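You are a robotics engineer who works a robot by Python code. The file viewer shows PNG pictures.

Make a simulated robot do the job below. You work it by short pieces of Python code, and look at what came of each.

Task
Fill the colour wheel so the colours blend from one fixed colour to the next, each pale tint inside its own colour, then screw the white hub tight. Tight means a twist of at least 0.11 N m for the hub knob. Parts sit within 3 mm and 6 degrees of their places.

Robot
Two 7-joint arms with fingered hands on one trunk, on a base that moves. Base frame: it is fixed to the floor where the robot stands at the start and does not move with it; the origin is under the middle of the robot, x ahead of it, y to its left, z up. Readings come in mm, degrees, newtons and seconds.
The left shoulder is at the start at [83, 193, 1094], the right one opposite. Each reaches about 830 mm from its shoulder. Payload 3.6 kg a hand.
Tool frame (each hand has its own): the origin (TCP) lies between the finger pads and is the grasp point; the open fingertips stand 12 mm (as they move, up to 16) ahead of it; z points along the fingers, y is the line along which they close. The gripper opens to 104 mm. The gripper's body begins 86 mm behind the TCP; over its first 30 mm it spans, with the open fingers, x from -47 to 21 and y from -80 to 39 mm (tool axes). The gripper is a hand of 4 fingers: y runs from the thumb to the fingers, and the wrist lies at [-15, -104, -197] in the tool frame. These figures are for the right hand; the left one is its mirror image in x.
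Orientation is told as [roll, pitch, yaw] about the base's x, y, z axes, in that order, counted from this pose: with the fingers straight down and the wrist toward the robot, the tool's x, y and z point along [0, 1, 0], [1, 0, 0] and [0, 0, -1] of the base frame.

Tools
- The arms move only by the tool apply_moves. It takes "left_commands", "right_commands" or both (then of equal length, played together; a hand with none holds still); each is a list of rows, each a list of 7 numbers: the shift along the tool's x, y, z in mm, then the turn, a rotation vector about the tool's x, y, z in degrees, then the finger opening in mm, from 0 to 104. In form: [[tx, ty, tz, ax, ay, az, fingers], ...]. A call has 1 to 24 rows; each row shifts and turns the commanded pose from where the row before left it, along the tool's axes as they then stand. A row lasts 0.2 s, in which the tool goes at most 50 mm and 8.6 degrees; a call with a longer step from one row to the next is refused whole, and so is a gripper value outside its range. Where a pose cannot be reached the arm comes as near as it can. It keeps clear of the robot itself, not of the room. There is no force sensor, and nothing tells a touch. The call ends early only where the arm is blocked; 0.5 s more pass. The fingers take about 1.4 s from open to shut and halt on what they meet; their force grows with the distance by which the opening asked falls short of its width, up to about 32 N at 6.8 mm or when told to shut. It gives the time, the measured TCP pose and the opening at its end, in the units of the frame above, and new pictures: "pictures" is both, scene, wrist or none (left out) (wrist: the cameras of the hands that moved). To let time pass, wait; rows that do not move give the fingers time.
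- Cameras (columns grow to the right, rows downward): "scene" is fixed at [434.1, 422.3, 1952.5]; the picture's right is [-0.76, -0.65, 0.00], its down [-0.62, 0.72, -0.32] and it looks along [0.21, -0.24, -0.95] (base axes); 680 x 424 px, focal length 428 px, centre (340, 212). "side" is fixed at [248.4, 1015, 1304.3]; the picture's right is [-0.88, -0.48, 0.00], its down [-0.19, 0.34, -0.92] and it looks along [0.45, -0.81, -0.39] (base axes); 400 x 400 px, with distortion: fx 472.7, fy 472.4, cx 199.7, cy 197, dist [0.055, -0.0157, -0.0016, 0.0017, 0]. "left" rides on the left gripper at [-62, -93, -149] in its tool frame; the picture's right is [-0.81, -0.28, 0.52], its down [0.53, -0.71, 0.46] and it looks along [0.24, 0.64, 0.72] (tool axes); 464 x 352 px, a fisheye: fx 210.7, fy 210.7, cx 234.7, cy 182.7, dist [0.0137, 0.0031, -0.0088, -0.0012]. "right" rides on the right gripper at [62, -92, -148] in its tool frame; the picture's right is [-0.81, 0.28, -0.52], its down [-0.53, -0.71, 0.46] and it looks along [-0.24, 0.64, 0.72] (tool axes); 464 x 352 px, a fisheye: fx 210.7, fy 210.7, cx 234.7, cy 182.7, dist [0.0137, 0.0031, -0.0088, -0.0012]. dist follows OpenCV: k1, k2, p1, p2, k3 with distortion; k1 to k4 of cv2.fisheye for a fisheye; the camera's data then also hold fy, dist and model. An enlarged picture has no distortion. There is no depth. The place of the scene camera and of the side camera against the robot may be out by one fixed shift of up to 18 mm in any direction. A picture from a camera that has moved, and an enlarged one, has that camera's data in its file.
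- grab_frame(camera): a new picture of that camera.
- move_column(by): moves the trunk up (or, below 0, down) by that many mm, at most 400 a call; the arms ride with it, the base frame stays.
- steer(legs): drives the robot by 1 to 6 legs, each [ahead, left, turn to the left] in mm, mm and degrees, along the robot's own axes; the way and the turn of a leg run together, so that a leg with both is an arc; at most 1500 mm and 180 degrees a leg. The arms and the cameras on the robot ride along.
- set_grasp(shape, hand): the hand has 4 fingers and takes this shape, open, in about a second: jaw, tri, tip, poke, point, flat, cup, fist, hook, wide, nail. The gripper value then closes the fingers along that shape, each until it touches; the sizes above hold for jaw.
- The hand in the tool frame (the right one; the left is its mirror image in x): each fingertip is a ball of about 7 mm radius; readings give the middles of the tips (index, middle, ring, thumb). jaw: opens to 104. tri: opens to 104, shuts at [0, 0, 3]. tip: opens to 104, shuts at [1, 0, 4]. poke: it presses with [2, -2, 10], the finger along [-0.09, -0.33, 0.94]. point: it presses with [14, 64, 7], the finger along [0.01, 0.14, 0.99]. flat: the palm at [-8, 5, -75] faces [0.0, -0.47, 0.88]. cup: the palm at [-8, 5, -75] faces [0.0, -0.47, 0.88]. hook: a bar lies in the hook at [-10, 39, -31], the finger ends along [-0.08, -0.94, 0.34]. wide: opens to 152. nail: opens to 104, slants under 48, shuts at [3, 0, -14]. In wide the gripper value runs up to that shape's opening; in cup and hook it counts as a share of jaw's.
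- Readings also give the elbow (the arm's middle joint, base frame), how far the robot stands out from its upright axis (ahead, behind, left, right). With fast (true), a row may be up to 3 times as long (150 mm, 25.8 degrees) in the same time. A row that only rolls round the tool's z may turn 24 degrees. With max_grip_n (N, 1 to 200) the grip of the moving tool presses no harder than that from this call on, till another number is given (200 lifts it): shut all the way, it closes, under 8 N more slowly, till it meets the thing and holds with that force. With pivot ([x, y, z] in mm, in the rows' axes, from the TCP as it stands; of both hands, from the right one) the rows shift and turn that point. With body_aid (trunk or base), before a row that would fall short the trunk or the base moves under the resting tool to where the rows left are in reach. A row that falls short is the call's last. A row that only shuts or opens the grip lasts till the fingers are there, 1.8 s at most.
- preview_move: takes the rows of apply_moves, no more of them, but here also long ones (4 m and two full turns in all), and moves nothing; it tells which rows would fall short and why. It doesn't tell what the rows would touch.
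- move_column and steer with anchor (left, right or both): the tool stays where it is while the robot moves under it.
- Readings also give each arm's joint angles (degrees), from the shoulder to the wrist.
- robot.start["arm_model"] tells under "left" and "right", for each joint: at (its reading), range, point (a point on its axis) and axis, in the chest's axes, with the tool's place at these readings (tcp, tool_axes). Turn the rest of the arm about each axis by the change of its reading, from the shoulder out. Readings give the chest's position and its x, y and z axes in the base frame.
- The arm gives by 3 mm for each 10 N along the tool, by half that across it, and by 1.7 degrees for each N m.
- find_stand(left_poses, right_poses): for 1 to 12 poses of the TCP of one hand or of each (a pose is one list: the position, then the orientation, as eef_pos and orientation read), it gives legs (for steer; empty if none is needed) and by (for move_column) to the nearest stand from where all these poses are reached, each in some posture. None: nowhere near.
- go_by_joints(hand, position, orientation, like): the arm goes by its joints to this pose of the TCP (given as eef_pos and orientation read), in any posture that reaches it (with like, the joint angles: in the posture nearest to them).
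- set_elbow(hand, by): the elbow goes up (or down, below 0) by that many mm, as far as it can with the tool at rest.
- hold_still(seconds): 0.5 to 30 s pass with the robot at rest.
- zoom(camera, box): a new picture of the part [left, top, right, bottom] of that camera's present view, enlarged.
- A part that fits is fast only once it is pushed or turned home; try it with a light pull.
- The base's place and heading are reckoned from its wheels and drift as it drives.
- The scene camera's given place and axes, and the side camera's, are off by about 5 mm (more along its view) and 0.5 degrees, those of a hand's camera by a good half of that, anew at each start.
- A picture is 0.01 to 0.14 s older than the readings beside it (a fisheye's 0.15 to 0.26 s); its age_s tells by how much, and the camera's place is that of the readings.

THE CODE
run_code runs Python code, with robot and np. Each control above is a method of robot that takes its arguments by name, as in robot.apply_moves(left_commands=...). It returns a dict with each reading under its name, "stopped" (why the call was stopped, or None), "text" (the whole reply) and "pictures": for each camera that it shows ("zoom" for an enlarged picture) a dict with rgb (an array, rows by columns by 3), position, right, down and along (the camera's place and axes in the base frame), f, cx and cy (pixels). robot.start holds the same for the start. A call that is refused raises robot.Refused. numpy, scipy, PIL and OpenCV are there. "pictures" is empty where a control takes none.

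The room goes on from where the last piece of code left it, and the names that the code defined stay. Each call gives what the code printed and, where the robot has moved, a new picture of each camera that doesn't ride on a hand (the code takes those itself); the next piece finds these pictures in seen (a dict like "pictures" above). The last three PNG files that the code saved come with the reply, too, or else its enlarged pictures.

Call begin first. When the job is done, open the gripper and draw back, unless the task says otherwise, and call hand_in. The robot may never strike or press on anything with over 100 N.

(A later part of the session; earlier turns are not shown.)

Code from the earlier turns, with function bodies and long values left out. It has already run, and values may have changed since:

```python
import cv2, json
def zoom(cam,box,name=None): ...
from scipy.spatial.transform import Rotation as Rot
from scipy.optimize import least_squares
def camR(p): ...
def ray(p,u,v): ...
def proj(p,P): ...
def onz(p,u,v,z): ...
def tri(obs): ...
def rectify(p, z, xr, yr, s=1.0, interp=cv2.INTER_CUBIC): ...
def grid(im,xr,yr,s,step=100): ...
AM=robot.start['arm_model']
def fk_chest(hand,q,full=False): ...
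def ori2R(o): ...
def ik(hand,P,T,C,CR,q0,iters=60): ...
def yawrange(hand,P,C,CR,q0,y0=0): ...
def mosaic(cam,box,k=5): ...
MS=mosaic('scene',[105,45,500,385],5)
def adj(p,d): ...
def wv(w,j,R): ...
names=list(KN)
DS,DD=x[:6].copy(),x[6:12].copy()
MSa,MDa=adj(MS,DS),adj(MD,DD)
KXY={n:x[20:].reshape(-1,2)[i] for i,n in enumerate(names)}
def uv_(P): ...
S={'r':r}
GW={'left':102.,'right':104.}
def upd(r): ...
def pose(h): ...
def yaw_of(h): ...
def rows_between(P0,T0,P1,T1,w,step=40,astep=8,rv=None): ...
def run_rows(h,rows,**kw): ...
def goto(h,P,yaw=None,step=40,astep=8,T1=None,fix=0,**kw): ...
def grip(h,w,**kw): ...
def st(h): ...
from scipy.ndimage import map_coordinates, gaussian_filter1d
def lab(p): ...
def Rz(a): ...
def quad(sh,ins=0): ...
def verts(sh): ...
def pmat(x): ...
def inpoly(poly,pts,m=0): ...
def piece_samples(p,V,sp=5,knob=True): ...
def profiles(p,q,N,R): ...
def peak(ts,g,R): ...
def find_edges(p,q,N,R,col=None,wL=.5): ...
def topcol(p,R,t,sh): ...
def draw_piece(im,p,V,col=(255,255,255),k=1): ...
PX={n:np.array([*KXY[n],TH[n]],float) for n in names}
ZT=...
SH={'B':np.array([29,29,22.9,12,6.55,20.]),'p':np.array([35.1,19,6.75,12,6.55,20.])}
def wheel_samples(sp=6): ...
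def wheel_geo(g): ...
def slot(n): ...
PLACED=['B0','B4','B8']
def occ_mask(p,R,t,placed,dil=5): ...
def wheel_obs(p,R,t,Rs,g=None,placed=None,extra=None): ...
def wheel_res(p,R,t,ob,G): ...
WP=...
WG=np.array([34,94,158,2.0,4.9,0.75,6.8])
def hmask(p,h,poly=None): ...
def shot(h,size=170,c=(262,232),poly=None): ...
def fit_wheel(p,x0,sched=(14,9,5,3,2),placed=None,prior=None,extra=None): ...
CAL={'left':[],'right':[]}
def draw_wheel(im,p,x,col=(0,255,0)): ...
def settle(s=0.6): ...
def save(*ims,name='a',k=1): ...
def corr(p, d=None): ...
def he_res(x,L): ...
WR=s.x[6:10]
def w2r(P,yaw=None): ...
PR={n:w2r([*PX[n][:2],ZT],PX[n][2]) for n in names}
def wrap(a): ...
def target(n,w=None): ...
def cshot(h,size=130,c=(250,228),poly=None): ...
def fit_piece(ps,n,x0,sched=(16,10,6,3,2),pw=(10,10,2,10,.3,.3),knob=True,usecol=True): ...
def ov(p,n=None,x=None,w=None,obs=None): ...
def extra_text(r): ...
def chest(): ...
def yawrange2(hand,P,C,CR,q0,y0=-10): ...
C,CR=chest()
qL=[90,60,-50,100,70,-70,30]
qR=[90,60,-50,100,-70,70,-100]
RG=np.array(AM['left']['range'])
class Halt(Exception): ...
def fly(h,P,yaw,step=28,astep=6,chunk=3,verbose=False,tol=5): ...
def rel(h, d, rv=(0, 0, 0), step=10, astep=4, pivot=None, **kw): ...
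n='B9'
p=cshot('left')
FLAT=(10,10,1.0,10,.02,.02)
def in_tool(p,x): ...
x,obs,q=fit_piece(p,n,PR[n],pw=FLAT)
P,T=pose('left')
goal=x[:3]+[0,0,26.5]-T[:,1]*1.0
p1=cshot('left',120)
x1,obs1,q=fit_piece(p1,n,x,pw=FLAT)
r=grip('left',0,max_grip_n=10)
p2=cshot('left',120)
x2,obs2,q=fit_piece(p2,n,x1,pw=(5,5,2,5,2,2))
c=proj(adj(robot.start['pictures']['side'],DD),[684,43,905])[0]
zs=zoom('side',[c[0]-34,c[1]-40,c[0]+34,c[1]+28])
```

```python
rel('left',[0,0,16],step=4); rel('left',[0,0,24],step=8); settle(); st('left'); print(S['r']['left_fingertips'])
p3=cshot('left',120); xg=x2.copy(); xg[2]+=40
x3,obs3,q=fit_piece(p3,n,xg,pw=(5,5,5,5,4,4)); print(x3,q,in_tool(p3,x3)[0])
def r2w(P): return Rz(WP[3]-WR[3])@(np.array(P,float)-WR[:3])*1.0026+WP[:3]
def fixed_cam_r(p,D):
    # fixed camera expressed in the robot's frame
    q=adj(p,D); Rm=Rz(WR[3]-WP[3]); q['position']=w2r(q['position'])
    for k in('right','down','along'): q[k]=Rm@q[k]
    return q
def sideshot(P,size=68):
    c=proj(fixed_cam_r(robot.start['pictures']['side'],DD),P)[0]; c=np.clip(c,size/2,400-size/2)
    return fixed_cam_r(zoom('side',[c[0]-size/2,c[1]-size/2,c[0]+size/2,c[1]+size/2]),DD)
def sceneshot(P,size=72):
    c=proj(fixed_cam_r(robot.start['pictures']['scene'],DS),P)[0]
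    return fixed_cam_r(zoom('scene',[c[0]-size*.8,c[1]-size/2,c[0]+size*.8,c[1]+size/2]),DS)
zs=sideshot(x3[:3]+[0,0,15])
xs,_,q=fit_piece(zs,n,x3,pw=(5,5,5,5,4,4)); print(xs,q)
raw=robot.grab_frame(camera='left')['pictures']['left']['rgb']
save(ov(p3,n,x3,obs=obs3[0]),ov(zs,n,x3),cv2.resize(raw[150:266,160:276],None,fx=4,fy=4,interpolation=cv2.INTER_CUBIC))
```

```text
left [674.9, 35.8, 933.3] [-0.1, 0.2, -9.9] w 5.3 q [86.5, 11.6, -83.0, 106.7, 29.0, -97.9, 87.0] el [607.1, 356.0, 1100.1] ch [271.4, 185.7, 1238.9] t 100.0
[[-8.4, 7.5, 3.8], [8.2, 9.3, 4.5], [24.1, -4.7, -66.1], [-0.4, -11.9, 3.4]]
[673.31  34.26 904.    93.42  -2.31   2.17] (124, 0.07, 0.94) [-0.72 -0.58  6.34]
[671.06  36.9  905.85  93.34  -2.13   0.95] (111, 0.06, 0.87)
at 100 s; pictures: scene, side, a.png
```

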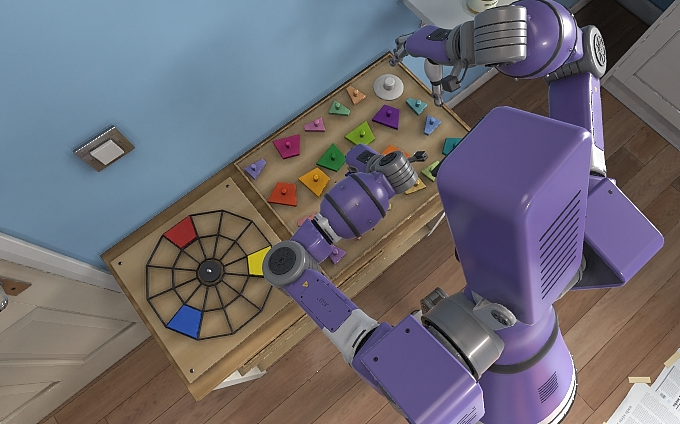

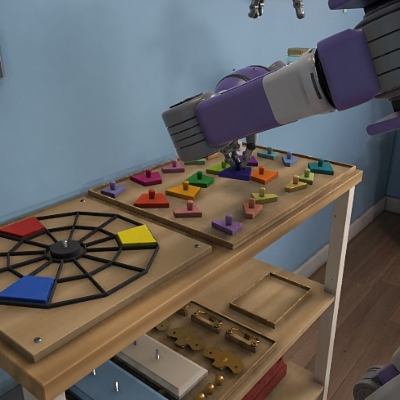

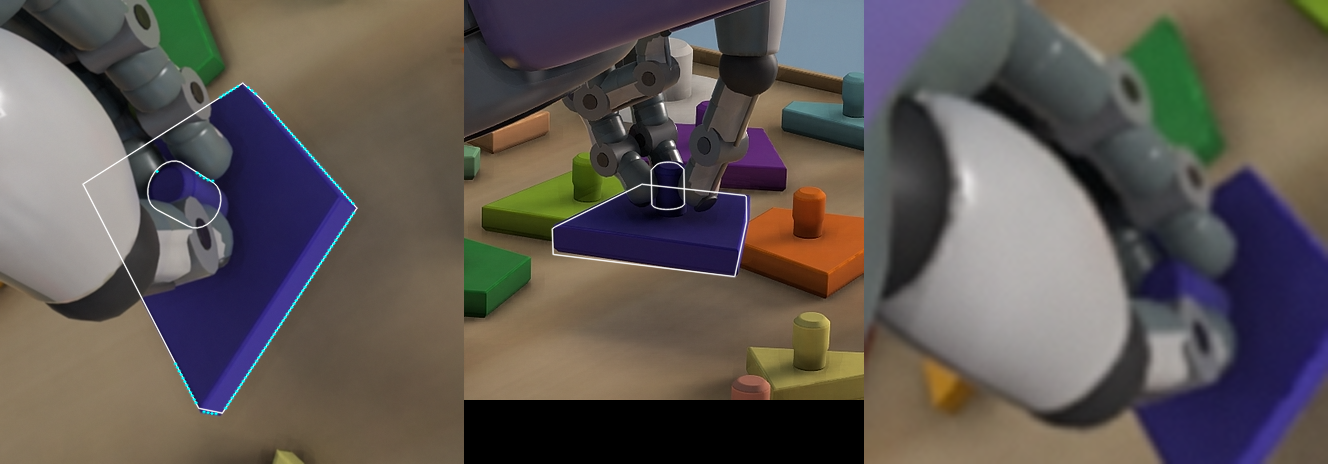

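```python
CPOLY=[(0,145),(75,152),(130,134),(182,125),(200,138),(211,149),(233,166),(237,179),(247,193),(250,201),(255,211),(253,219),(247,223),(254,233),(253,245),(242,250),(230,252),(222,258),(209,259),(185,248),(168,240),(134,283),(119,303),(109,352),(0,352)]
def perturb(p,d):
    c=p['tool'][0]; Rm=Rot.from_rotvec(d[3:6],degrees=True).as_matrix(); q=dict(p)
    q['position']=c+Rm@(p['position']-c)+d[:3]
    for k in('right','down','along'): q[k]=Rm@p[k]
    q['tool']=(c+d[:3],Rm@p['tool'][1]); return q
def piece_mask(p,n,x,dil=6):
    R,t=pmat(x); uv=proj(p,verts(SH[n[0]])@R.T+t); m=np.zeros(p['rgb'].shape[:2],np.uint8)
    cv2.fillConvexPoly(m,cv2.convexHull(uv.round().astype(np.int32)),1); return cv2.dilate(m,np.ones((2*dil+1,)*2,np.uint8))>0
def locate(p,extra=None,sched=(7,4,2,2)):
    lab(p); R,t=pmat(WR); G,_=wheel_geo(WG); d=np.zeros(6); sg=np.array([.8,.8,.8,.1,.1,.1])
    for R_ in sched:
        ob=wheel_obs(perturb(p,d),R,t,R_,extra=extra)
        if len(ob[0])<8: return np.zeros(6),(len(ob[0]),)
        s=least_squares(lambda d: np.r_[wheel_res(perturb(p,d),R,t,ob,G),d/sg*.7],d,loss='cauchy',f_scale=max(.6,R_/5)); d=s.x
    e=np.abs(s.fun[:-6]); return d,(len(e),round(float(np.median(e)),2),round(float((e<.7).mean()),2))
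def RtoX(R,t):
    z=R[:,2]; ax=np.cross([0,0,1.],z); s_=np.linalg.norm(ax); rv=ax/max(s_,1e-9)*np.degrees(np.arcsin(min(1,s_)))
    Ry=Rot.from_rotvec(rv,degrees=True).as_matrix().T@R
    return np.r_[t,np.degrees(np.arctan2(Ry[1,0],Ry[0,0])),rv[:2]]
HELD={}
def set_held(h,n,p,x):
    P,T=p['tool']; R,t=pmat(x); HELD[h]=(n,T.T@R,T.T@(t-P))
def held_x(h,tool=None):
    n,Rr,tr=HELD[h]; P,T=pose(h) if tool is None else tool; return RtoX(T@Rr,P+T@tr)
def look_held(h,wheel=False,pw=(2,2,1.5,5,3,3),sched=(12,8,5,3,2)):
    n=HELD[h][0]; p=cshot(h,125,(255,228),CPOLY); qw=None; d=np.zeros(6)
    if wheel:
        pw_=cshot(h,200,(262,228),CPOLY); d,qw=locate(pw_,piece_mask(pw_,n,held_x(h),9)); p=perturb(p,d)
    x,obs,q=fit_piece(p,n,held_x(h,p['tool']),sched,pw=pw,knob=False); set_held(h,n,p,x)
    return dict(p=p,x=x,obs=obs[0],q=q,qw=qw,d=d,n=n)
def err(n,x):
    tg=target(n); return np.r_[x[:3]-tg[:3],wrap(x[3]-tg[3]),x[4:6]]
set_held('left',n,p3,x3); L=look_held('left'); print(L['x'],L['q'],in_tool(L['p'],L['x'])[0])
tg=target(n); yw=yaw_of('left')+wrap(tg[3]-L['x'][3]); print(yw)
P,_=pose('left'); fly('left',[*P[:2],975],yaw_of('left')); fly('left',[*tg[:2],975],yw); fly('left',[*tg[:2],925],yw,step=15); settle(); st('left')
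L=look_held('left',True); print(err(n,L['x']),L['q'],L['qw'],L['d'],in_tool(L['p'],L['x'])[0])
zs=sideshot(L['x'][:3]+[0,0,5])
save(ov(L['p'],n,L['x'],WR,L['obs']),ov(zs,n,L['x'],WR))
```

```text
[673.1   34.24 904.33  93.57  -1.89   2.18] (127, 0.06, 0.98) [-0.94 -0.75  6.  ]
-24.15339746935191
left [833.3, 599.1, 924.3] [0.2, 0.0, -24.1] w 6.8 q [77.8, 77.3, -68.1, 73.2, 102.8, -42.6, -27.5] el [460.6, 647.0, 1188.4] ch [272.6, 186.2, 1240.4] t 111.5
[-0.9  -0.57 24.49  1.04  0.16  4.08] (126, 0.12, 0.96) (219, 0.19, 0.95) [ 1.06  0.77  0.33  0.02  0.02 -0.05] [-3.59  0.49  3.9 ]
at 111 s; pictures: scene, side, a.png
```

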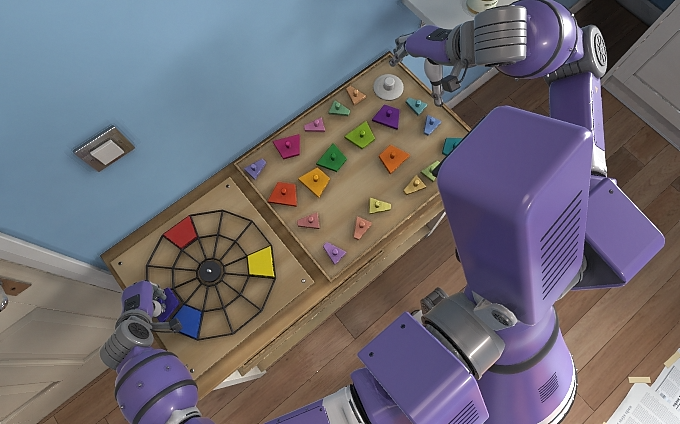

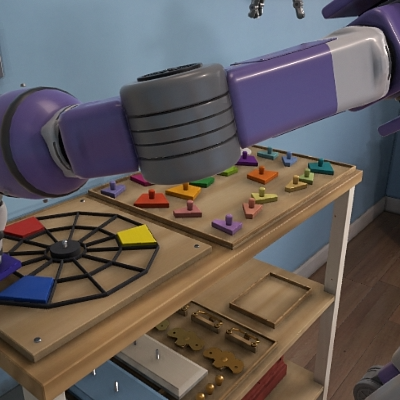

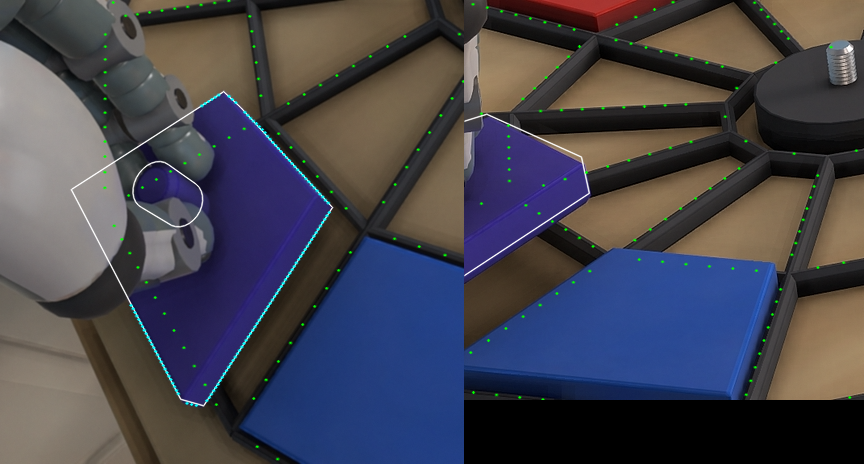

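```python
def align(h,L,z,tg=None,tilt=True,step=6):
    n=L['n']; x=L['x']; tg=target(n) if tg is None else tg
    R,t=pmat(x); Rt=Rz(tg[3]) if tilt else pmat(np.r_[x[:3],tg[3],x[4:]])[0]
    rv=Rot.from_matrix(Rt@R.T).as_rotvec(degrees=True)
    piv=pose(h)[0]+(t-L['p']['tool'][0])
    rel(h,np.r_[tg[:2]-t[:2],tg[2]+z-t[2]],rv,step=step,astep=3,pivot=piv); settle()
ims=[]
for z in(15,9,4):
    align('left',L,z); L=look_held('left',True); print(z,err(n,L['x']),L['q'],L['qw'],in_tool(L['p'],L['x'])[0],S['r']['left_width']); ims.append(ov(L['p'],n,L['x'],None,L['obs']))
    e=err(n,L['x'])
    if z==9 and (np.hypot(*e[:2])>1.2 or abs(e[3])>1.5): break
save(*ims)
```

```text
15 [-7.81 -2.23 25.36  4.02  5.4   9.06] (110, 0.07, 0.87) (194, 0.21, 0.98) [-5.36 -1.45 -7.23] 6.8
9 [ 6.44 -1.29  5.62  2.16 -1.4  -3.58] (125, 0.17, 0.97) (186, 0.25, 0.84) [-3.53  1.67  0.29] 7.2
at 115 s; pictures: scene, side, a.png
```

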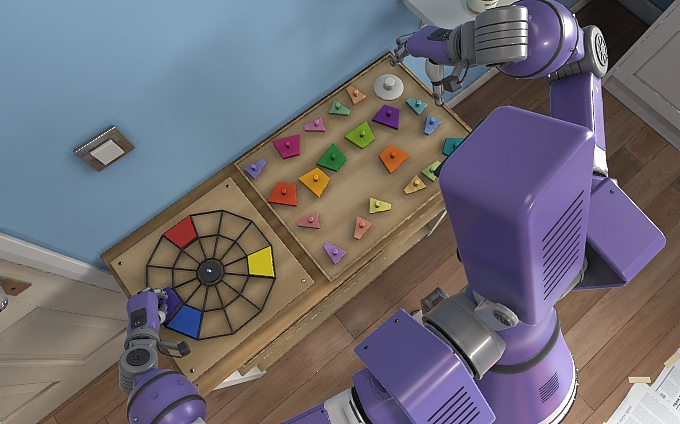

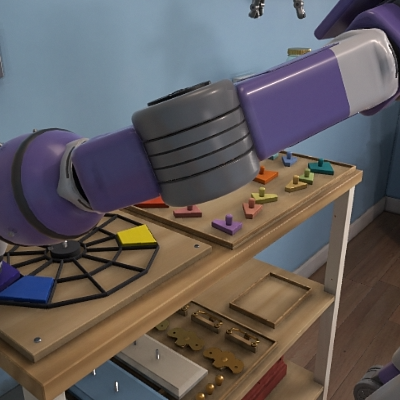

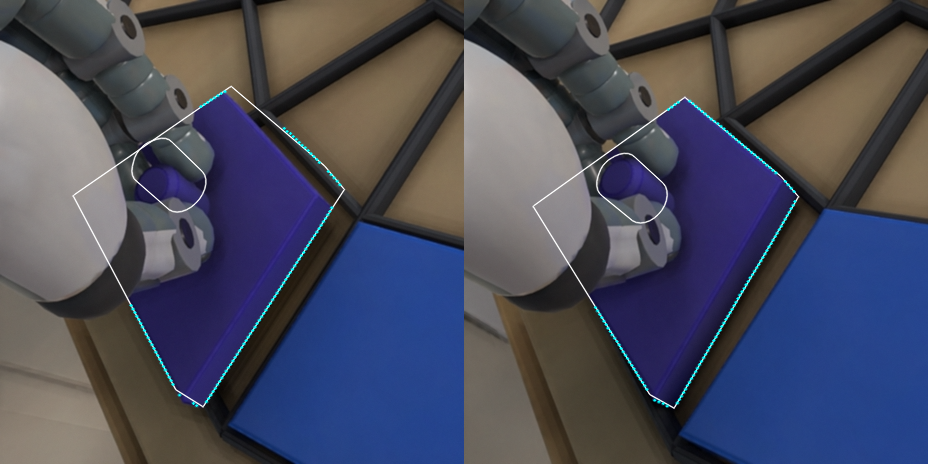

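```python
st('left'); print(S['r']['left_fingertips'])
rel('left',[0,0,20],step=7); P,_=pose('left'); goto('left',P,-24,astep=3); settle()
ims=[]
for i in range(4):
    L=look_held('left',False,pw=(3,3,3,5,5,5),sched=(18,12,8,5,3,2)); print(err(n,L['x']),L['q'],in_tool(L['p'],L['x'])[0],S['r']['left_width'],S['r']['left_fingertips']); ims.append(ov(L['p'],n,L['x'],None,L['obs'])); settle(1.5)
save(ims[0],ims[-1])
```

```text
left [837.6, 600.4, 902.5] [0.5, -14.6, -28.9] w 7.2 q [61.0, 78.1, -59.3, 69.7, 136.8, -30.3, -64.2] el [445.2, 655.6, 1174.5] ch [271.2, 184.9, 1239.7] t 114.6
[[-8.7, 8.8, 3.3], [9.0, 8.1, 2.5], [24.1, -4.7, -66.1], [-1.3, -9.1, 2.4]]
[ 1.49  3.08 20.77 -2.33  0.63  8.74] (129, 0.09, 0.97) [-3.16  0.17  3.39] 6.7 [[-8.7, 8.1, 3.2], [7.7, 9.3, 3.8], [24.1, -4.7, -66.1], [0.2, -11.5, 2.6]]
[ 2.38  3.2  20.63  0.24  0.23  6.6 ] (128, 0.11, 0.96) [-2.85  0.18  3.42] 5.9 [[-8.7, 8.1, 3.2], [9.3, 8.8, 3.5], [24.1, -4.7, -66.1], [-0.7, -12.3, 2.6]]
[ 2.37  3.19 20.66  0.24  0.24  6.59] (128, 0.1, 0.96) [-2.86  0.17  3.29] 5.9 [[-8.7, 8.1, 3.2], [9.3, 8.8, 3.5], [24.1, -4.7, -66.1], [-0.7, -12.3, 2.6]]
[ 2.4   3.19 20.61  0.22  0.21  6.59] (128, 0.11, 0.96) [-2.84  0.19  3.33] 5.9 [[-8.7, 8.1, 3.2], [9.3, 8.8, 3.5], [24.1, -4.7, -66.1], [-0.7, -12.3, 2.6]]
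at 124 s; pictures: scene, side, a.png
```

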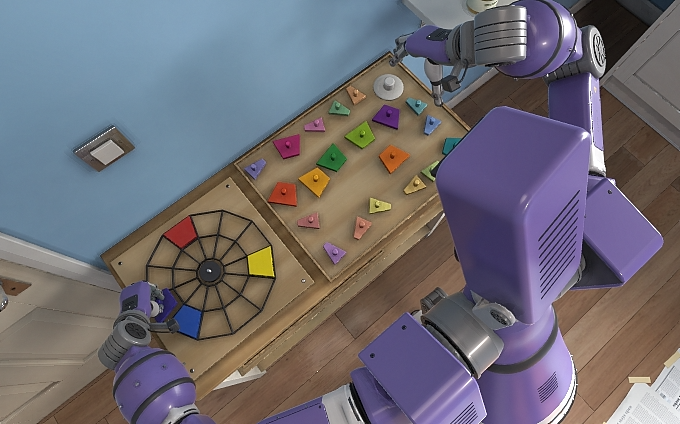

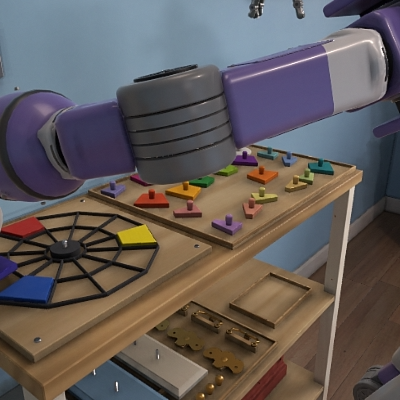

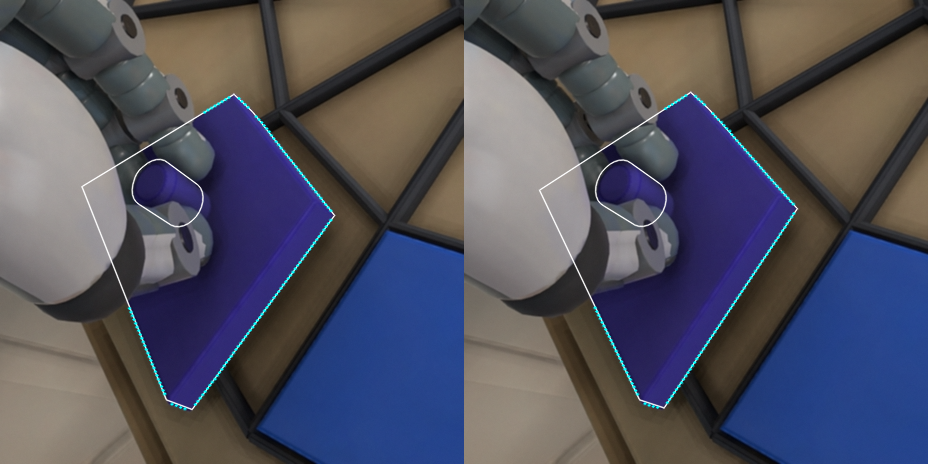

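```python
def tips_ov(p,tips,im=None):
    im=p['rgb'].copy() if im is None else im; P,T=p['tool']
    for t_ in tips:
        X=P+T@np.array(t_); u=proj(p,X)[0]; rr=7*p['f']/((X-p['position'])@p['along'])
        cv2.circle(im,(int(u[0]*16),int(u[1]*16)),int(rr*16),(255,255,0),1,cv2.LINE_AA,4)
    return im
pz=cshot('left',60,(238,218),CPOLY)
a=tips_ov(pz,S['r']['left_fingertips'],ov(pz,n,L['x']))
b=tips_ov(CAL['left'][4] and corr(CAL['left'][4]),[[-9.2, 21.5, 3.7], [9.0, 21.9, 4.3], [-0.2, -23.2, 3.4]])
save(pz['rgb'],a,cv2.resize(b[70:302,40:272],None,fx=2,fy=2,interpolation=cv2.INTER_CUBIC))
```

```text
at 124 s; pictures: a.png
```

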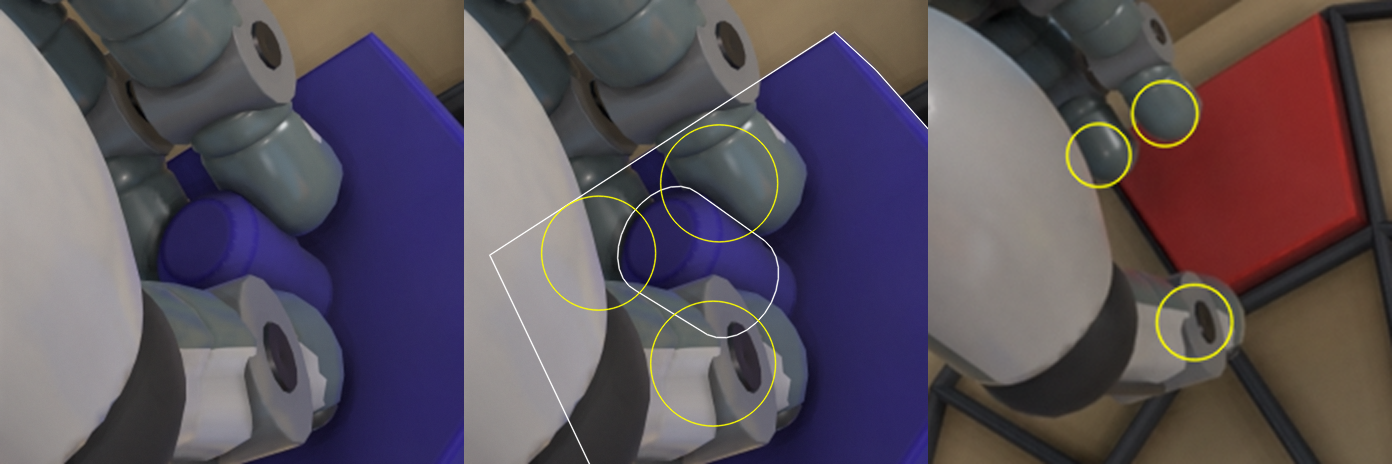

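```python
def find_edges(p,q,N,R,col=None,wL=.5):
    ts,pr,ok=profiles(p,q,N,R); d=gaussian_filter1d(pr,1.5,axis=1,order=1)*2
    g=np.sqrt((wL*d[...,0])**2+d[...,1]**2+d[...,2]**2)
    if col is None:
        t,b=peak(ts,g,R); return q+N*t[:,None],ok&(b>0.6),b
    ab=pr[...,1:]; c=np.array(col[1:]); nc=np.linalg.norm(c); na=np.linalg.norm(ab,axis=2); cs=(ab@c)/(na*nc+1e-6)
    hue=np.degrees(np.arctan2(c[1],c[0])); dw=abs(wrap(hue-75)); sg=np.clip(dw*.5,9,22)
    sat=(na/(pr[...,0]+16))/(nc/(col[0]+16))
    like=np.exp(-(np.degrees(np.arccos(cs.clip(-1,1)))/sg)**2)*np.clip((sat-.3)/.35,0,1)*np.clip(na/nc*3.5,0,1)
    if dw<25: like*=np.clip((na/nc-.45)/.3,0,1)
    li=(np.roll(like,5,1)+np.roll(like,7,1))/2; lo=(np.roll(like,-5,1)+np.roll(like,-7,1))/2
    sc=np.sqrt(g)*(0.01+li)*(1.15-lo)
    t,b=peak(ts,sc,R); t2,b2=peak(ts,np.where(np.abs(ts-t[:,None])<1.6,g,0),R*5)
    return q+N*t2[:,None],ok&(b>0.15)&(b2>.5),b
def look_held(h,wheel=False,pw=(1,1,.7,3,2,2),sched=(18,12,8,5,3,2),check=True):
    n=HELD[h][0]; p=cshot(h,125,(255,228),CPOLY); qw=None; d=np.zeros(6)
    x0=held_x(h,p['tool']); x,obs,q=fit_piece(p,n,x0,sched,pw=pw,knob=False)
    it=in_tool(p,x)[0]; it0=in_tool(p,x0)[0]
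    good=q[2]>.8 and q[0]>(70 if n[0]=='B' else 35) and np.linalg.norm(it-it0)<4
    L=dict(p=p,x=x,obs=obs[0],q=q,qw=qw,d=d,n=n,good=good,it=it)
    if not good and check:
        S['L']=L; save(p['rgb'],ov(p,n,x,None,obs[0])); raise Halt(f'doubtful fit {q} {it} {it0}')
    set_held(h,n,p,x)
    if wheel:
        pw_=cshot(h,200,(262,228),CPOLY); d,qw=locate(pw_,piece_mask(pw_,n,x,5)); p=perturb(p,d)
        L.update(p=p,x=held_x(h,p['tool']),qw=qw,d=d)
    S['L']=L; return L
def show(tag,L): print(tag,'err',err(L['n'],L['x']),L['q'],L['qw'],'tool',L['it'],'d',L['d'][:3])
def settle(s=1.0): return upd(robot.hold_still(seconds=s))
L=look_held('left',True); show('now',L); ims=[]
for z in(15,10):
    align('left',L,z); L=look_held('left',True); show(z,L); ims.append(ov(L['p'],n,L['x'],None,L['obs'])); st('left')
save(*ims)
```

```text
now err [ 3.09  3.71 20.98  0.33  0.36  6.54] (128, 0.1, 0.97) (214, 0.17, 0.97) tool [-2.9   0.19  3.28] d [0.7  0.51 0.32]
15 err [-0.71 -0.41 14.75  0.98 -0.28  0.91] (127, 0.09, 0.97) (210, 0.18, 0.97) tool [-1.26  0.62  2.45] d [0.23 0.56 0.35]
left [831.7, 597.6, 913.1] [2.3, -6.3, -24.4] w 5.5 q [75.7, 80.9, -71.9, 77.5, 109.6, -30.8, -33.0] el [448.0, 658.0, 1192.6] ch [271.2, 185.5, 1238.3] t 126.1
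10 err [ 0.22 -0.3   9.63 -0.45  0.13  0.04] (128, 0.11, 0.97) (201, 0.18, 0.96) tool [-1.67  1.95  3.1 ] d [-0.22  0.05  0.42]
left [831.6, 599.0, 908.4] [2.9, -7.2, -25.6] w 5.7 q [74.4, 80.7, -71.6, 77.2, 112.0, -29.2, -36.6] el [444.4, 660.7, 1190.3] ch [271.2, 185.5, 1238.3] t 127.6
at 128 s; pictures: scene, side, a.png
```

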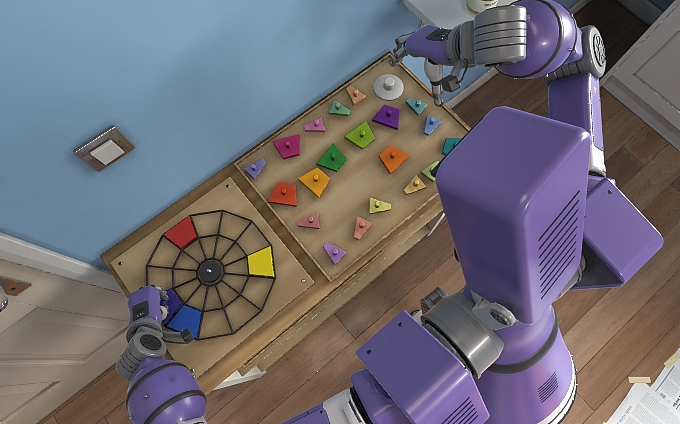

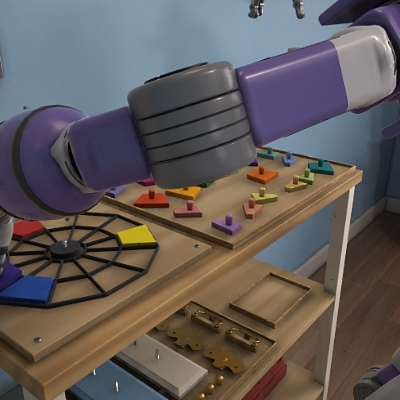

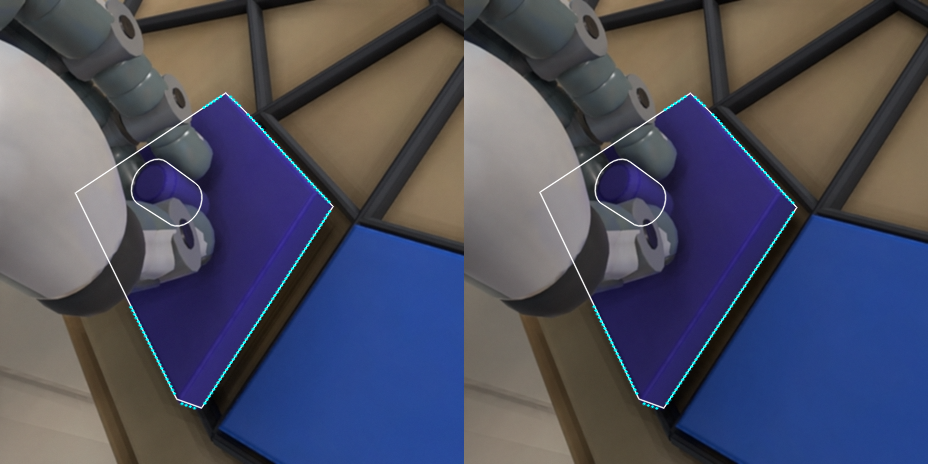

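```python
align('left',L,0.3,step=3); st('left'); pa=cshot('left',125,(255,228),CPOLY)
grip('left',24); settle(.5); rel('left',[0,0,40],step=8); settle(); st('left')
def seated_view(h,n):
    p=cshot(h,125,(262,232)); pw_=cshot(h,200,(262,228)); tg=np.r_[target(n),0,0]
    d,qw=locate(pw_,piece_mask(pw_,n,tg,5)); return perturb(p,d),qw
def ov_top(p,n,x,im=None):
    im=p['rgb'].copy() if im is None else im; R,t=pmat(x); sh=SH[n[0]]
    an=np.linspace(0,2*np.pi,30)
    for V in(np.c_[quad(sh,.3),np.full(4,11.7)],np.c_[4.8*np.cos(an),4.8*np.sin(an),np.full(30,32)]):
        cv2.polylines(im,[(proj(p,V@R.T+t)*16).round().astype(np.int32)],True,(255,255,255),1,cv2.LINE_AA,4)
    return im
pb,qw=seated_view('left',n); zs=sideshot(target(n)[:3])
save(pa['rgb'],ov_top(pb,n,target(n)),ov_top(zs,n,target(n)))
```

```text
left [831.0, 597.3, 900.3] [2.8, -7.2, -25.1] w 5.7 q [73.4, 80.2, -71.8, 76.7, 112.2, -28.0, -36.6] el [446.7, 657.6, 1185.7] ch [271.0, 185.5, 1238.3] t 129.8
left [829.4, 599.1, 939.5] [2.8, -7.1, -25.1] w 22.8 q [76.6, 83.0, -69.7, 80.1, 107.9, -32.6, -31.3] el [440.1, 663.0, 1198.5] ch [271.1, 185.5, 1238.3] t 134.1
at 134 s; pictures: scene, side, a.png
```

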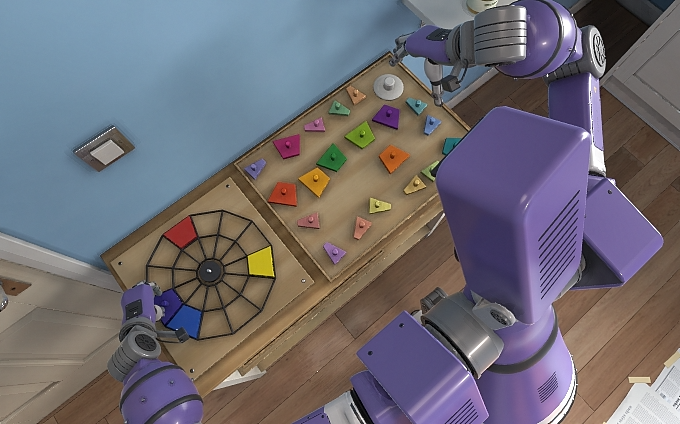

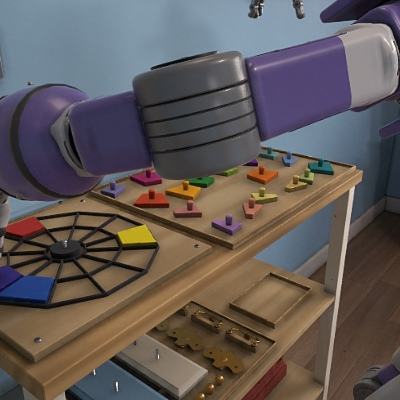

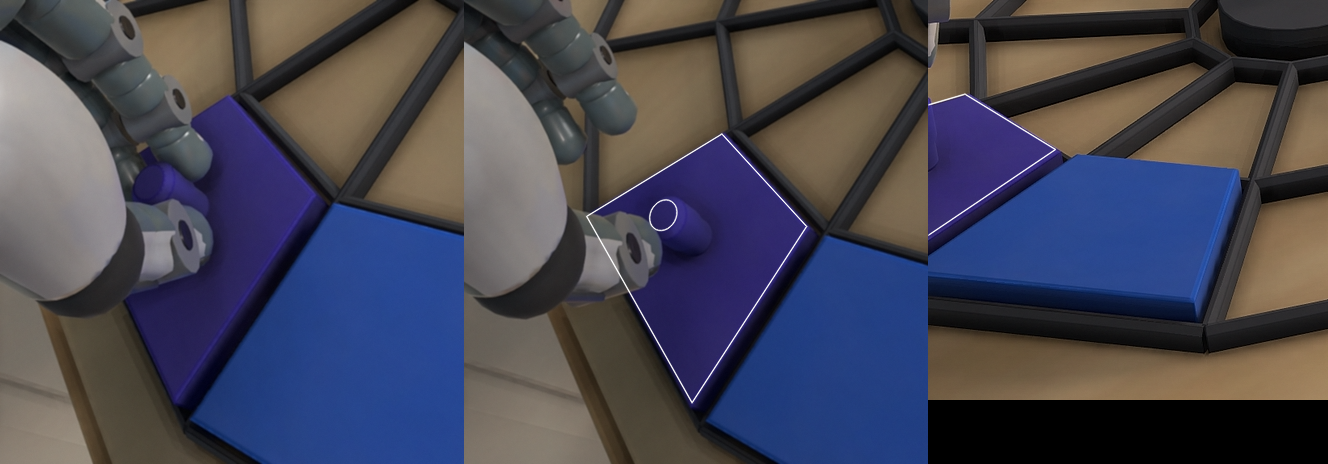

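```python
import colorsys
PLACED.append('B9')
def hue_at(R,t,sh):
    qd=quad(sh,4); pts=np.array([qd[i]*f+qd[(i+1)%4]*(1-f) for i in range(4) for f in(.1,.3,.5,.7,.9)])
    uv=proj(MSa,np.c_[pts,np.full(len(pts),12)]@R.T+t).round().astype(int); c=np.median(MS['rgb'][uv[:,1],uv[:,0]],0)
    return round(colorsys.rgb_to_hsv(*(c/255))[0]*360)
hs={m:hue_at(*pmat([*(KXY[m]),ZT,PX[m][2]]),SH[m[0]]) for m in names}
for m in('B0','B4','B8'): hs[m]=hue_at(*pmat(target(m,WP)),SH['B'])
print([(k,hs['B%d'%k],hs['p%d'%k]) for k in range(12)])
ZF=975.; KOFF={'left':np.array([-2.0,0.8]),'right':np.array([2.0,0.8])}
def rise(h,z=None):
    P,_=pose(h); z=ZF if z is None else z
    if P[2]<z-3: rel(h,[0,0,z-P[2]],step=20)
def hover(h,n,yaw,via=None):
    rise(h)
    if GW[h]!=30: grip(h,30)
    for v in via or []: fly(h,[v[0],v[1],ZF],v[2])
    fly(h,[*PR[n][:2],ZF],yaw); fly(h,[*PR[n][:2],925],yaw,step=20); settle(.6)
    p=cshot(h); x,obs,q=fit_piece(p,n,PR[n][:4],pw=FLAT); S['hv']=(p,x,obs,q)
    d=x[:4]-PR[n]; print(n,'hover',d,q)
    if q[2]<.75 or q[0]<35 or np.linalg.norm(d[:3])>5 or abs(d[3])>6: save(p['rgb'],ov(p,n,x,obs=obs[0])); raise Halt('piece not as expected')
    return x
def pick(h,n,yaw,force=18,via=None,gz=26.5,x=None):
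    if x is None: x=hover(h,n,yaw,via)
    P,T=pose(h); goal=x[:3]+[0,0,gz]-T[:,:2]@KOFF[h]
    rel(h,[goal[0]-P[0],goal[1]-P[1],-10]); rel(h,[0,0,goal[2]-P[2]+10],step=8); settle(.6)
    p1=cshot(h,125,(255,228)); x1,o,q=fit_piece(p1,n,x[:4],(10,6,3,2),pw=FLAT); it=in_tool(p1,x1)[0]; print('  around',it,q)
    if q[2]<.7 or np.linalg.norm(x1[:3]-x[:3])>4: save(p1['rgb'],ov(p1,n,x1,obs=o[0])); raise Halt('doubtful before closing')
    dv=np.r_[it[:2]-KOFF[h],it[2]-(gz-23)]
    if np.linalg.norm(dv)>1.0: P,T=pose(h); rel(h,T@dv); it=it-dv
    T=p1['tool'][1]; R,t=pmat(x1); HELD[h]=(n,T.T@R,it-T.T@R@[0,0,23])
    grip(h,0,max_grip_n=force); settle(.5)
    rel(h,[0,0,12],step=4); rel(h,[0,0,20],step=10); settle()
    L=look_held(h); print('  held',L['x'],L['q'],L['it'],S['r'][h+'_width'],S['r'][h+'_fingertips']); return L
rise('left'); P,_=pose('left'); goto('left',P,-24,astep=3)
n='B11'; L=pick('left',n,-35); save(ov(S['hv'][0],n,S['hv'][1]),ov(L['p'],n,L['x'],None,L['obs'])); st('left')
```

```text
[(0, 1, 3), (1, 11, 15), (2, 24, 28), (3, 39, 41), (4, 54, 53), (5, 77, 75), (6, 129, 133), (7, 185, 183), (8, 222, 217), (9, 246, 246), (10, 279, 285), (11, 332, 325)]
B11 hover [ 2.36  0.67 -0.44 -0.2 ] (136, 0.05, 0.9)
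  around [-2.54 -1.69  3.15] (122, 0.06, 0.87)
Traceback (most recent call last):
  File "code31", line 37, in <module>
    n='B11'; L=pick('left',n,-35); save(ov(S['hv'][0],n,S['hv'][1]),ov(L['p'],n,L['x'],None,L['obs'])); st('left')
               ~~~~^^^^^^^^^^^^^^
  File "code31", line 35, in pick
    L=look_held(h); print('  held',L['x'],L['q'],L['it'],S['r'][h+'_width'],S['r'][h+'_fingertips']); return L
  File "code29", line 23, in look_held
    S['L']=L; save(p['rgb'],ov(p,n,x,None,obs[0])); raise Halt(f'doubtful fit {q} {it} {it0}')
                                                    ^^^^^^^^^^^^^^^^^^^^^^^^^^^^^^^^^^^^^^^^^^
Halt: doubtful fit (102, 0.12, 0.83) [-9.08 10.98  5.31] [-2.   0.8  3.5]
at 154 s; pictures: scene, side, a.png
```

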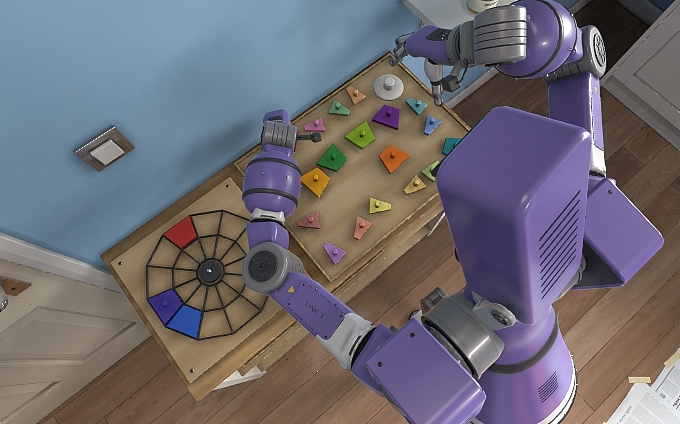

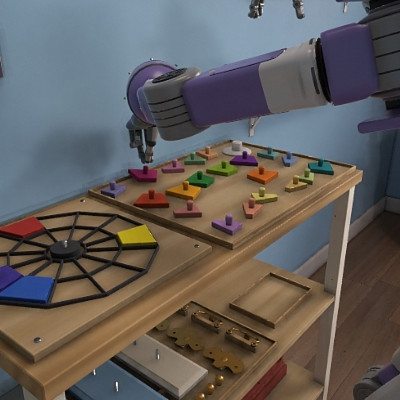

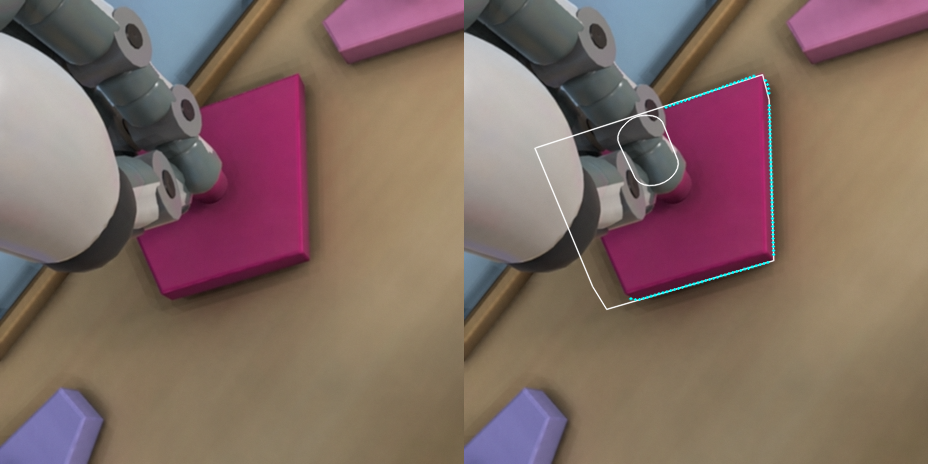

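```python
st('left'); print(S['r']['left_fingertips'])
grip('left',30); settle(.6)
def search_piece(p,n,x0,dxy=(-16,0,16),dyaw=(-15,0,15)):
    best=None
    for dx in dxy:
        for dy in dxy:
            for da in dyaw:
                try: x,obs,q=fit_piece(p,n,np.array(x0[:4])+[dx,dy,0,da],(20,12,6,3),pw=(30,30,.5,30,.02,.02))
                except Exception as e: continue
                if best is None or q[0]*q[2]>best[2][0]*best[2][2]: best=(x,obs,q)
    return best
p=cshot('left',140); x,obs,q=search_piece(p,n,PR[n]); print(x,q,x[:4]-PR[n],uv_(x[:3]))
save(ov(p,n,x,obs=obs[0]))
```

```text
left [893.0, 93.1, 925.5] [0.2, 0.1, -35.0] w 0.0 q [93.8, 16.9, -77.2, 62.2, 57.0, -53.7, 23.9] el [623.3, 380.7, 1142.4] ch [271.4, 186.7, 1237.8] t 153.8
[[-9.4, 3.7, 2.6], [8.5, 4.3, 2.6], [25.4, -3.6, -66.5], [-0.1, 2.8, 0.1]]
[913.33  79.08 860.85 -51.5  -17.95  -0.  ] (81, 0.15, 0.68) [ 21.09 -10.09  -5.42 -17.95] [885.47 237.4  860.85]
at 156 s; pictures: scene, side, a.png
```

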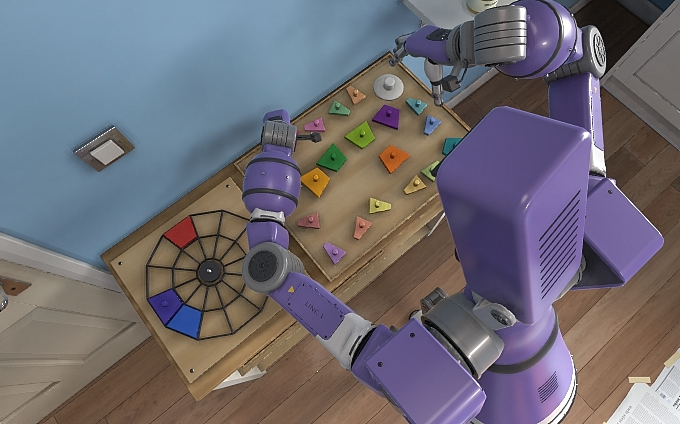

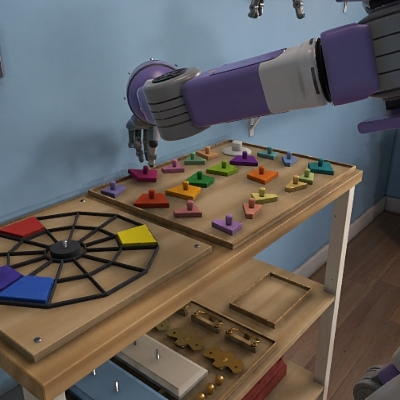

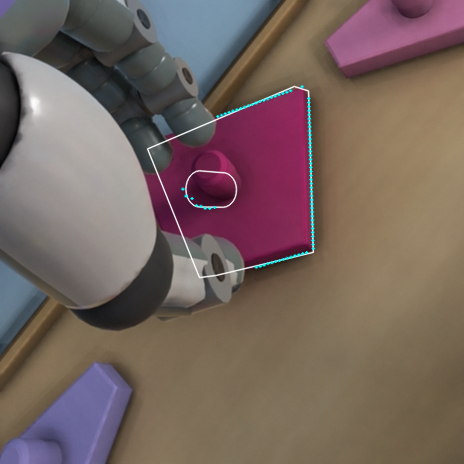

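```python
def rob(r,c): return np.sign(r)*c*np.sqrt(np.log1p((r/c)**2))
def fit_piece(ps,n,x0,sched=(16,10,6,3,2),pw=(10,10,2,10,.3,.3),knob=True,usecol=True):
    if isinstance(ps,dict): ps=[ps]
    sh=SH[n[0]]; V0=verts(sh); x=np.r_[x0,0,0][:6].astype(float); xs=x.copy(); pw=np.array(pw,float)
    for R_ in sched:
        R,t=pmat(x); V=V0@R.T+t; obs=[]
        for p in ps:
            I,J,s_,N,isk,q=piece_samples(p,V,4,knob); col=topcol(p,R,t,sh) if usecol else None
            e,ok,b=find_edges(p,q,N,R_,col); obs.append((I[ok],J[ok],s_[ok,None],N[ok],e[ok]))
        def data(x):
            R,t=pmat(x); V=V0@R.T+t; e=[]
            for p,(I,J,s_,N,E) in zip(ps,obs):
                uv=proj(p,V); e.append(((uv[I]*(1-s_)+uv[J]*s_-E)*N).sum(1))
            return np.concatenate(e)
        c=max(.6,R_/2.5)
        s=least_squares(lambda x: np.r_[rob(data(x),c),(x-xs)/pw*max(.7,R_/4)],x,max_nfev=30); x=s.x
    e=np.abs(data(x)); return x,obs,(len(e),round(float(np.median(e)),2),round(float((e<.8).mean()),2))
def locate(p,extra=None,sched=(7,4,2,2)):
    lab(p); R,t=pmat(WR); G,_=wheel_geo(WG); d=np.zeros(6); sg=np.array([.8,.8,.8,.1,.1,.1])
    for R_ in sched:
        ob=wheel_obs(perturb(p,d),R,t,R_,extra=extra)
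        if len(ob[0])<8: return np.zeros(6),(len(ob[0]),)
        s=least_squares(lambda d: np.r_[rob(wheel_res(perturb(p,d),R,t,ob,G),max(.6,R_/4)),d/sg*.7],d); d=s.x
    e=np.abs(wheel_res(perturb(p,d),R,t,ob,G)); return d,(len(e),round(float(np.median(e)),2),round(float((e<.7).mean()),2))
x,obs,q=search_piece(p,n,PR[n]); print(x,q,x[:4]-PR[n],uv_(x[:3]))
zs=sideshot(x[:3]+[0,0,20])
save(ov(p,n,x,obs=obs[0]),ov(zs,n,x))
```

```text
[910.89  82.49 867.06 -44.56  -0.    -0.  ] (78, 0.37, 0.63) [ 18.65  -6.69   0.79 -11.01] [882.48 240.33 867.06]
at 156 s; pictures: a.png
```

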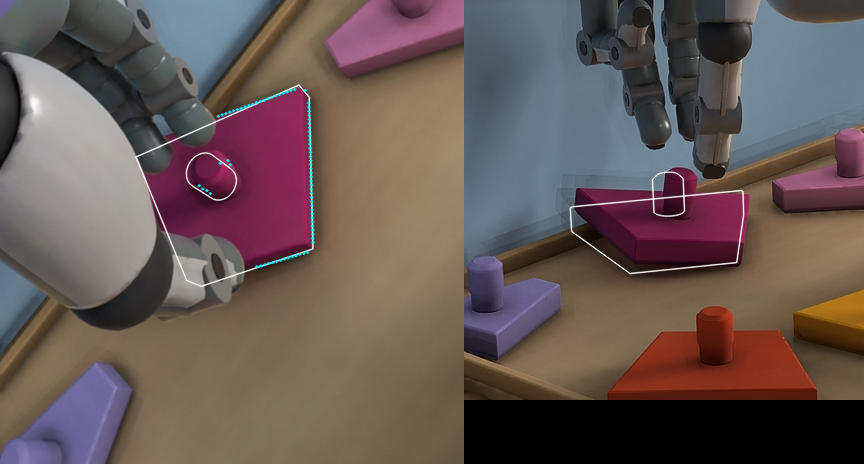

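```python
best=None
for tx in(0,6):
  for ty in(-4,-9):
    for da in(0,8):
        xx,obs,q=fit_piece([p,zs],n,np.r_[x[:3]+[-3,0,4],x[3]+da,tx,ty],(16,10,6,3,2),pw=(10,10,10,20,10,10))
        if best is None or q[0]*q[2]>best[2][0]*best[2][2]: best=(xx,obs,q)
x,obs,q=best; print(x,q,uv_(x[:3]))
R,t=pmat(x); print([uv_(v) for v in np.c_[quad(SH['B']),np.zeros(4)]@R.T+t])
save(ov(p,n,x,obs=obs[0]),ov(zs,n,x,obs=obs[1]))
```

```text
[910.49  82.96 870.39 -43.64   5.17  -6.46] (197, 0.48, 0.64) [882.   240.73 870.39]
[array([845.35, 237.89, 866.57]), array([885.13, 192.93, 865.47]), array([927.13, 256.39, 876.43]), array([870.37, 275.7 , 873.1 ])]
at 156 s; pictures: a.png
```

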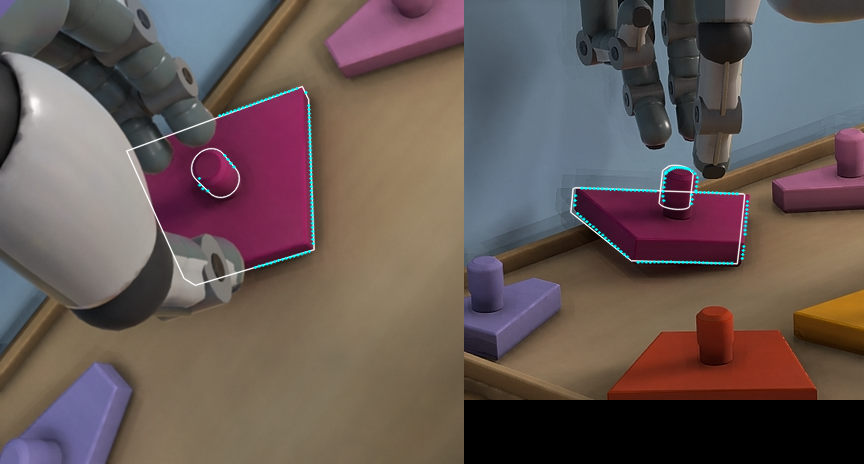

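```python
R,t=pmat(x); Rt=Rot.from_rotvec([x[4],x[5],0],degrees=True).as_matrix(); T1=Rt@ori2R([0,0,-35])
goal=t+R@[0,0,26.5]-T1[:,:2]@KOFF['left']
goto('left',goal-T1[:,2]*26,T1=T1,step=8,astep=3); goto('left',goal,T1=T1,step=7,astep=3); settle(.6)
p1=cshot('left',125,(255,228)); x1,o,q=fit_piece(p1,n,x,(10,6,3,2),pw=(5,5,1,5,.5,.5)); it=in_tool(p1,x1)[0]; print('around',x1,it,q)
dv=np.r_[it[:2]-KOFF['left'],it[2]-3.5]
if np.linalg.norm(dv)>1.0 and np.linalg.norm(dv)<5: rel('left',T1@dv); it=it-dv
R,t=pmat(x1); HELD['left']=(n,T1.T@R,it-T1.T@R@[0,0,23])
z1=sideshot(x1[:3]+[0,0,25])
grip('left',0,max_grip_n=6); print(S['r']['left_width'],S['r']['left_fingertips']); settle(1); print(S['r']['left_width'],S['r']['left_fingertips'])
L=look_held('left',check=False); print(L['x'],L['q'],L['it'])
z2=sideshot(x1[:3]+[0,0,25])
save(z1['rgb'],z2['rgb'],ov(L['p'],n,L['x'],None,L['obs']))
```

```text
around [910.11  83.21 871.29 -44.09   5.21  -7.01] [-1.82 -0.62  2.82] (108, 0.07, 0.94)
7.0 [[-9.3, 10.4, 3.9], [8.9, 10.0, 3.1], [25.3, -6.6, -57.8], [0.3, -11.1, 3.5]]
5.5 [[-9.3, 10.4, 3.9], [9.1, 8.8, 4.4], [25.2, -5.3, -64.9], [0.3, -11.1, 3.5]]
[910.06  83.55 871.54 -44.02   4.14  -6.5 ] (122, 0.07, 0.95) [-1.32  0.47  2.73]
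at 161 s; pictures: scene, side, a.png
```

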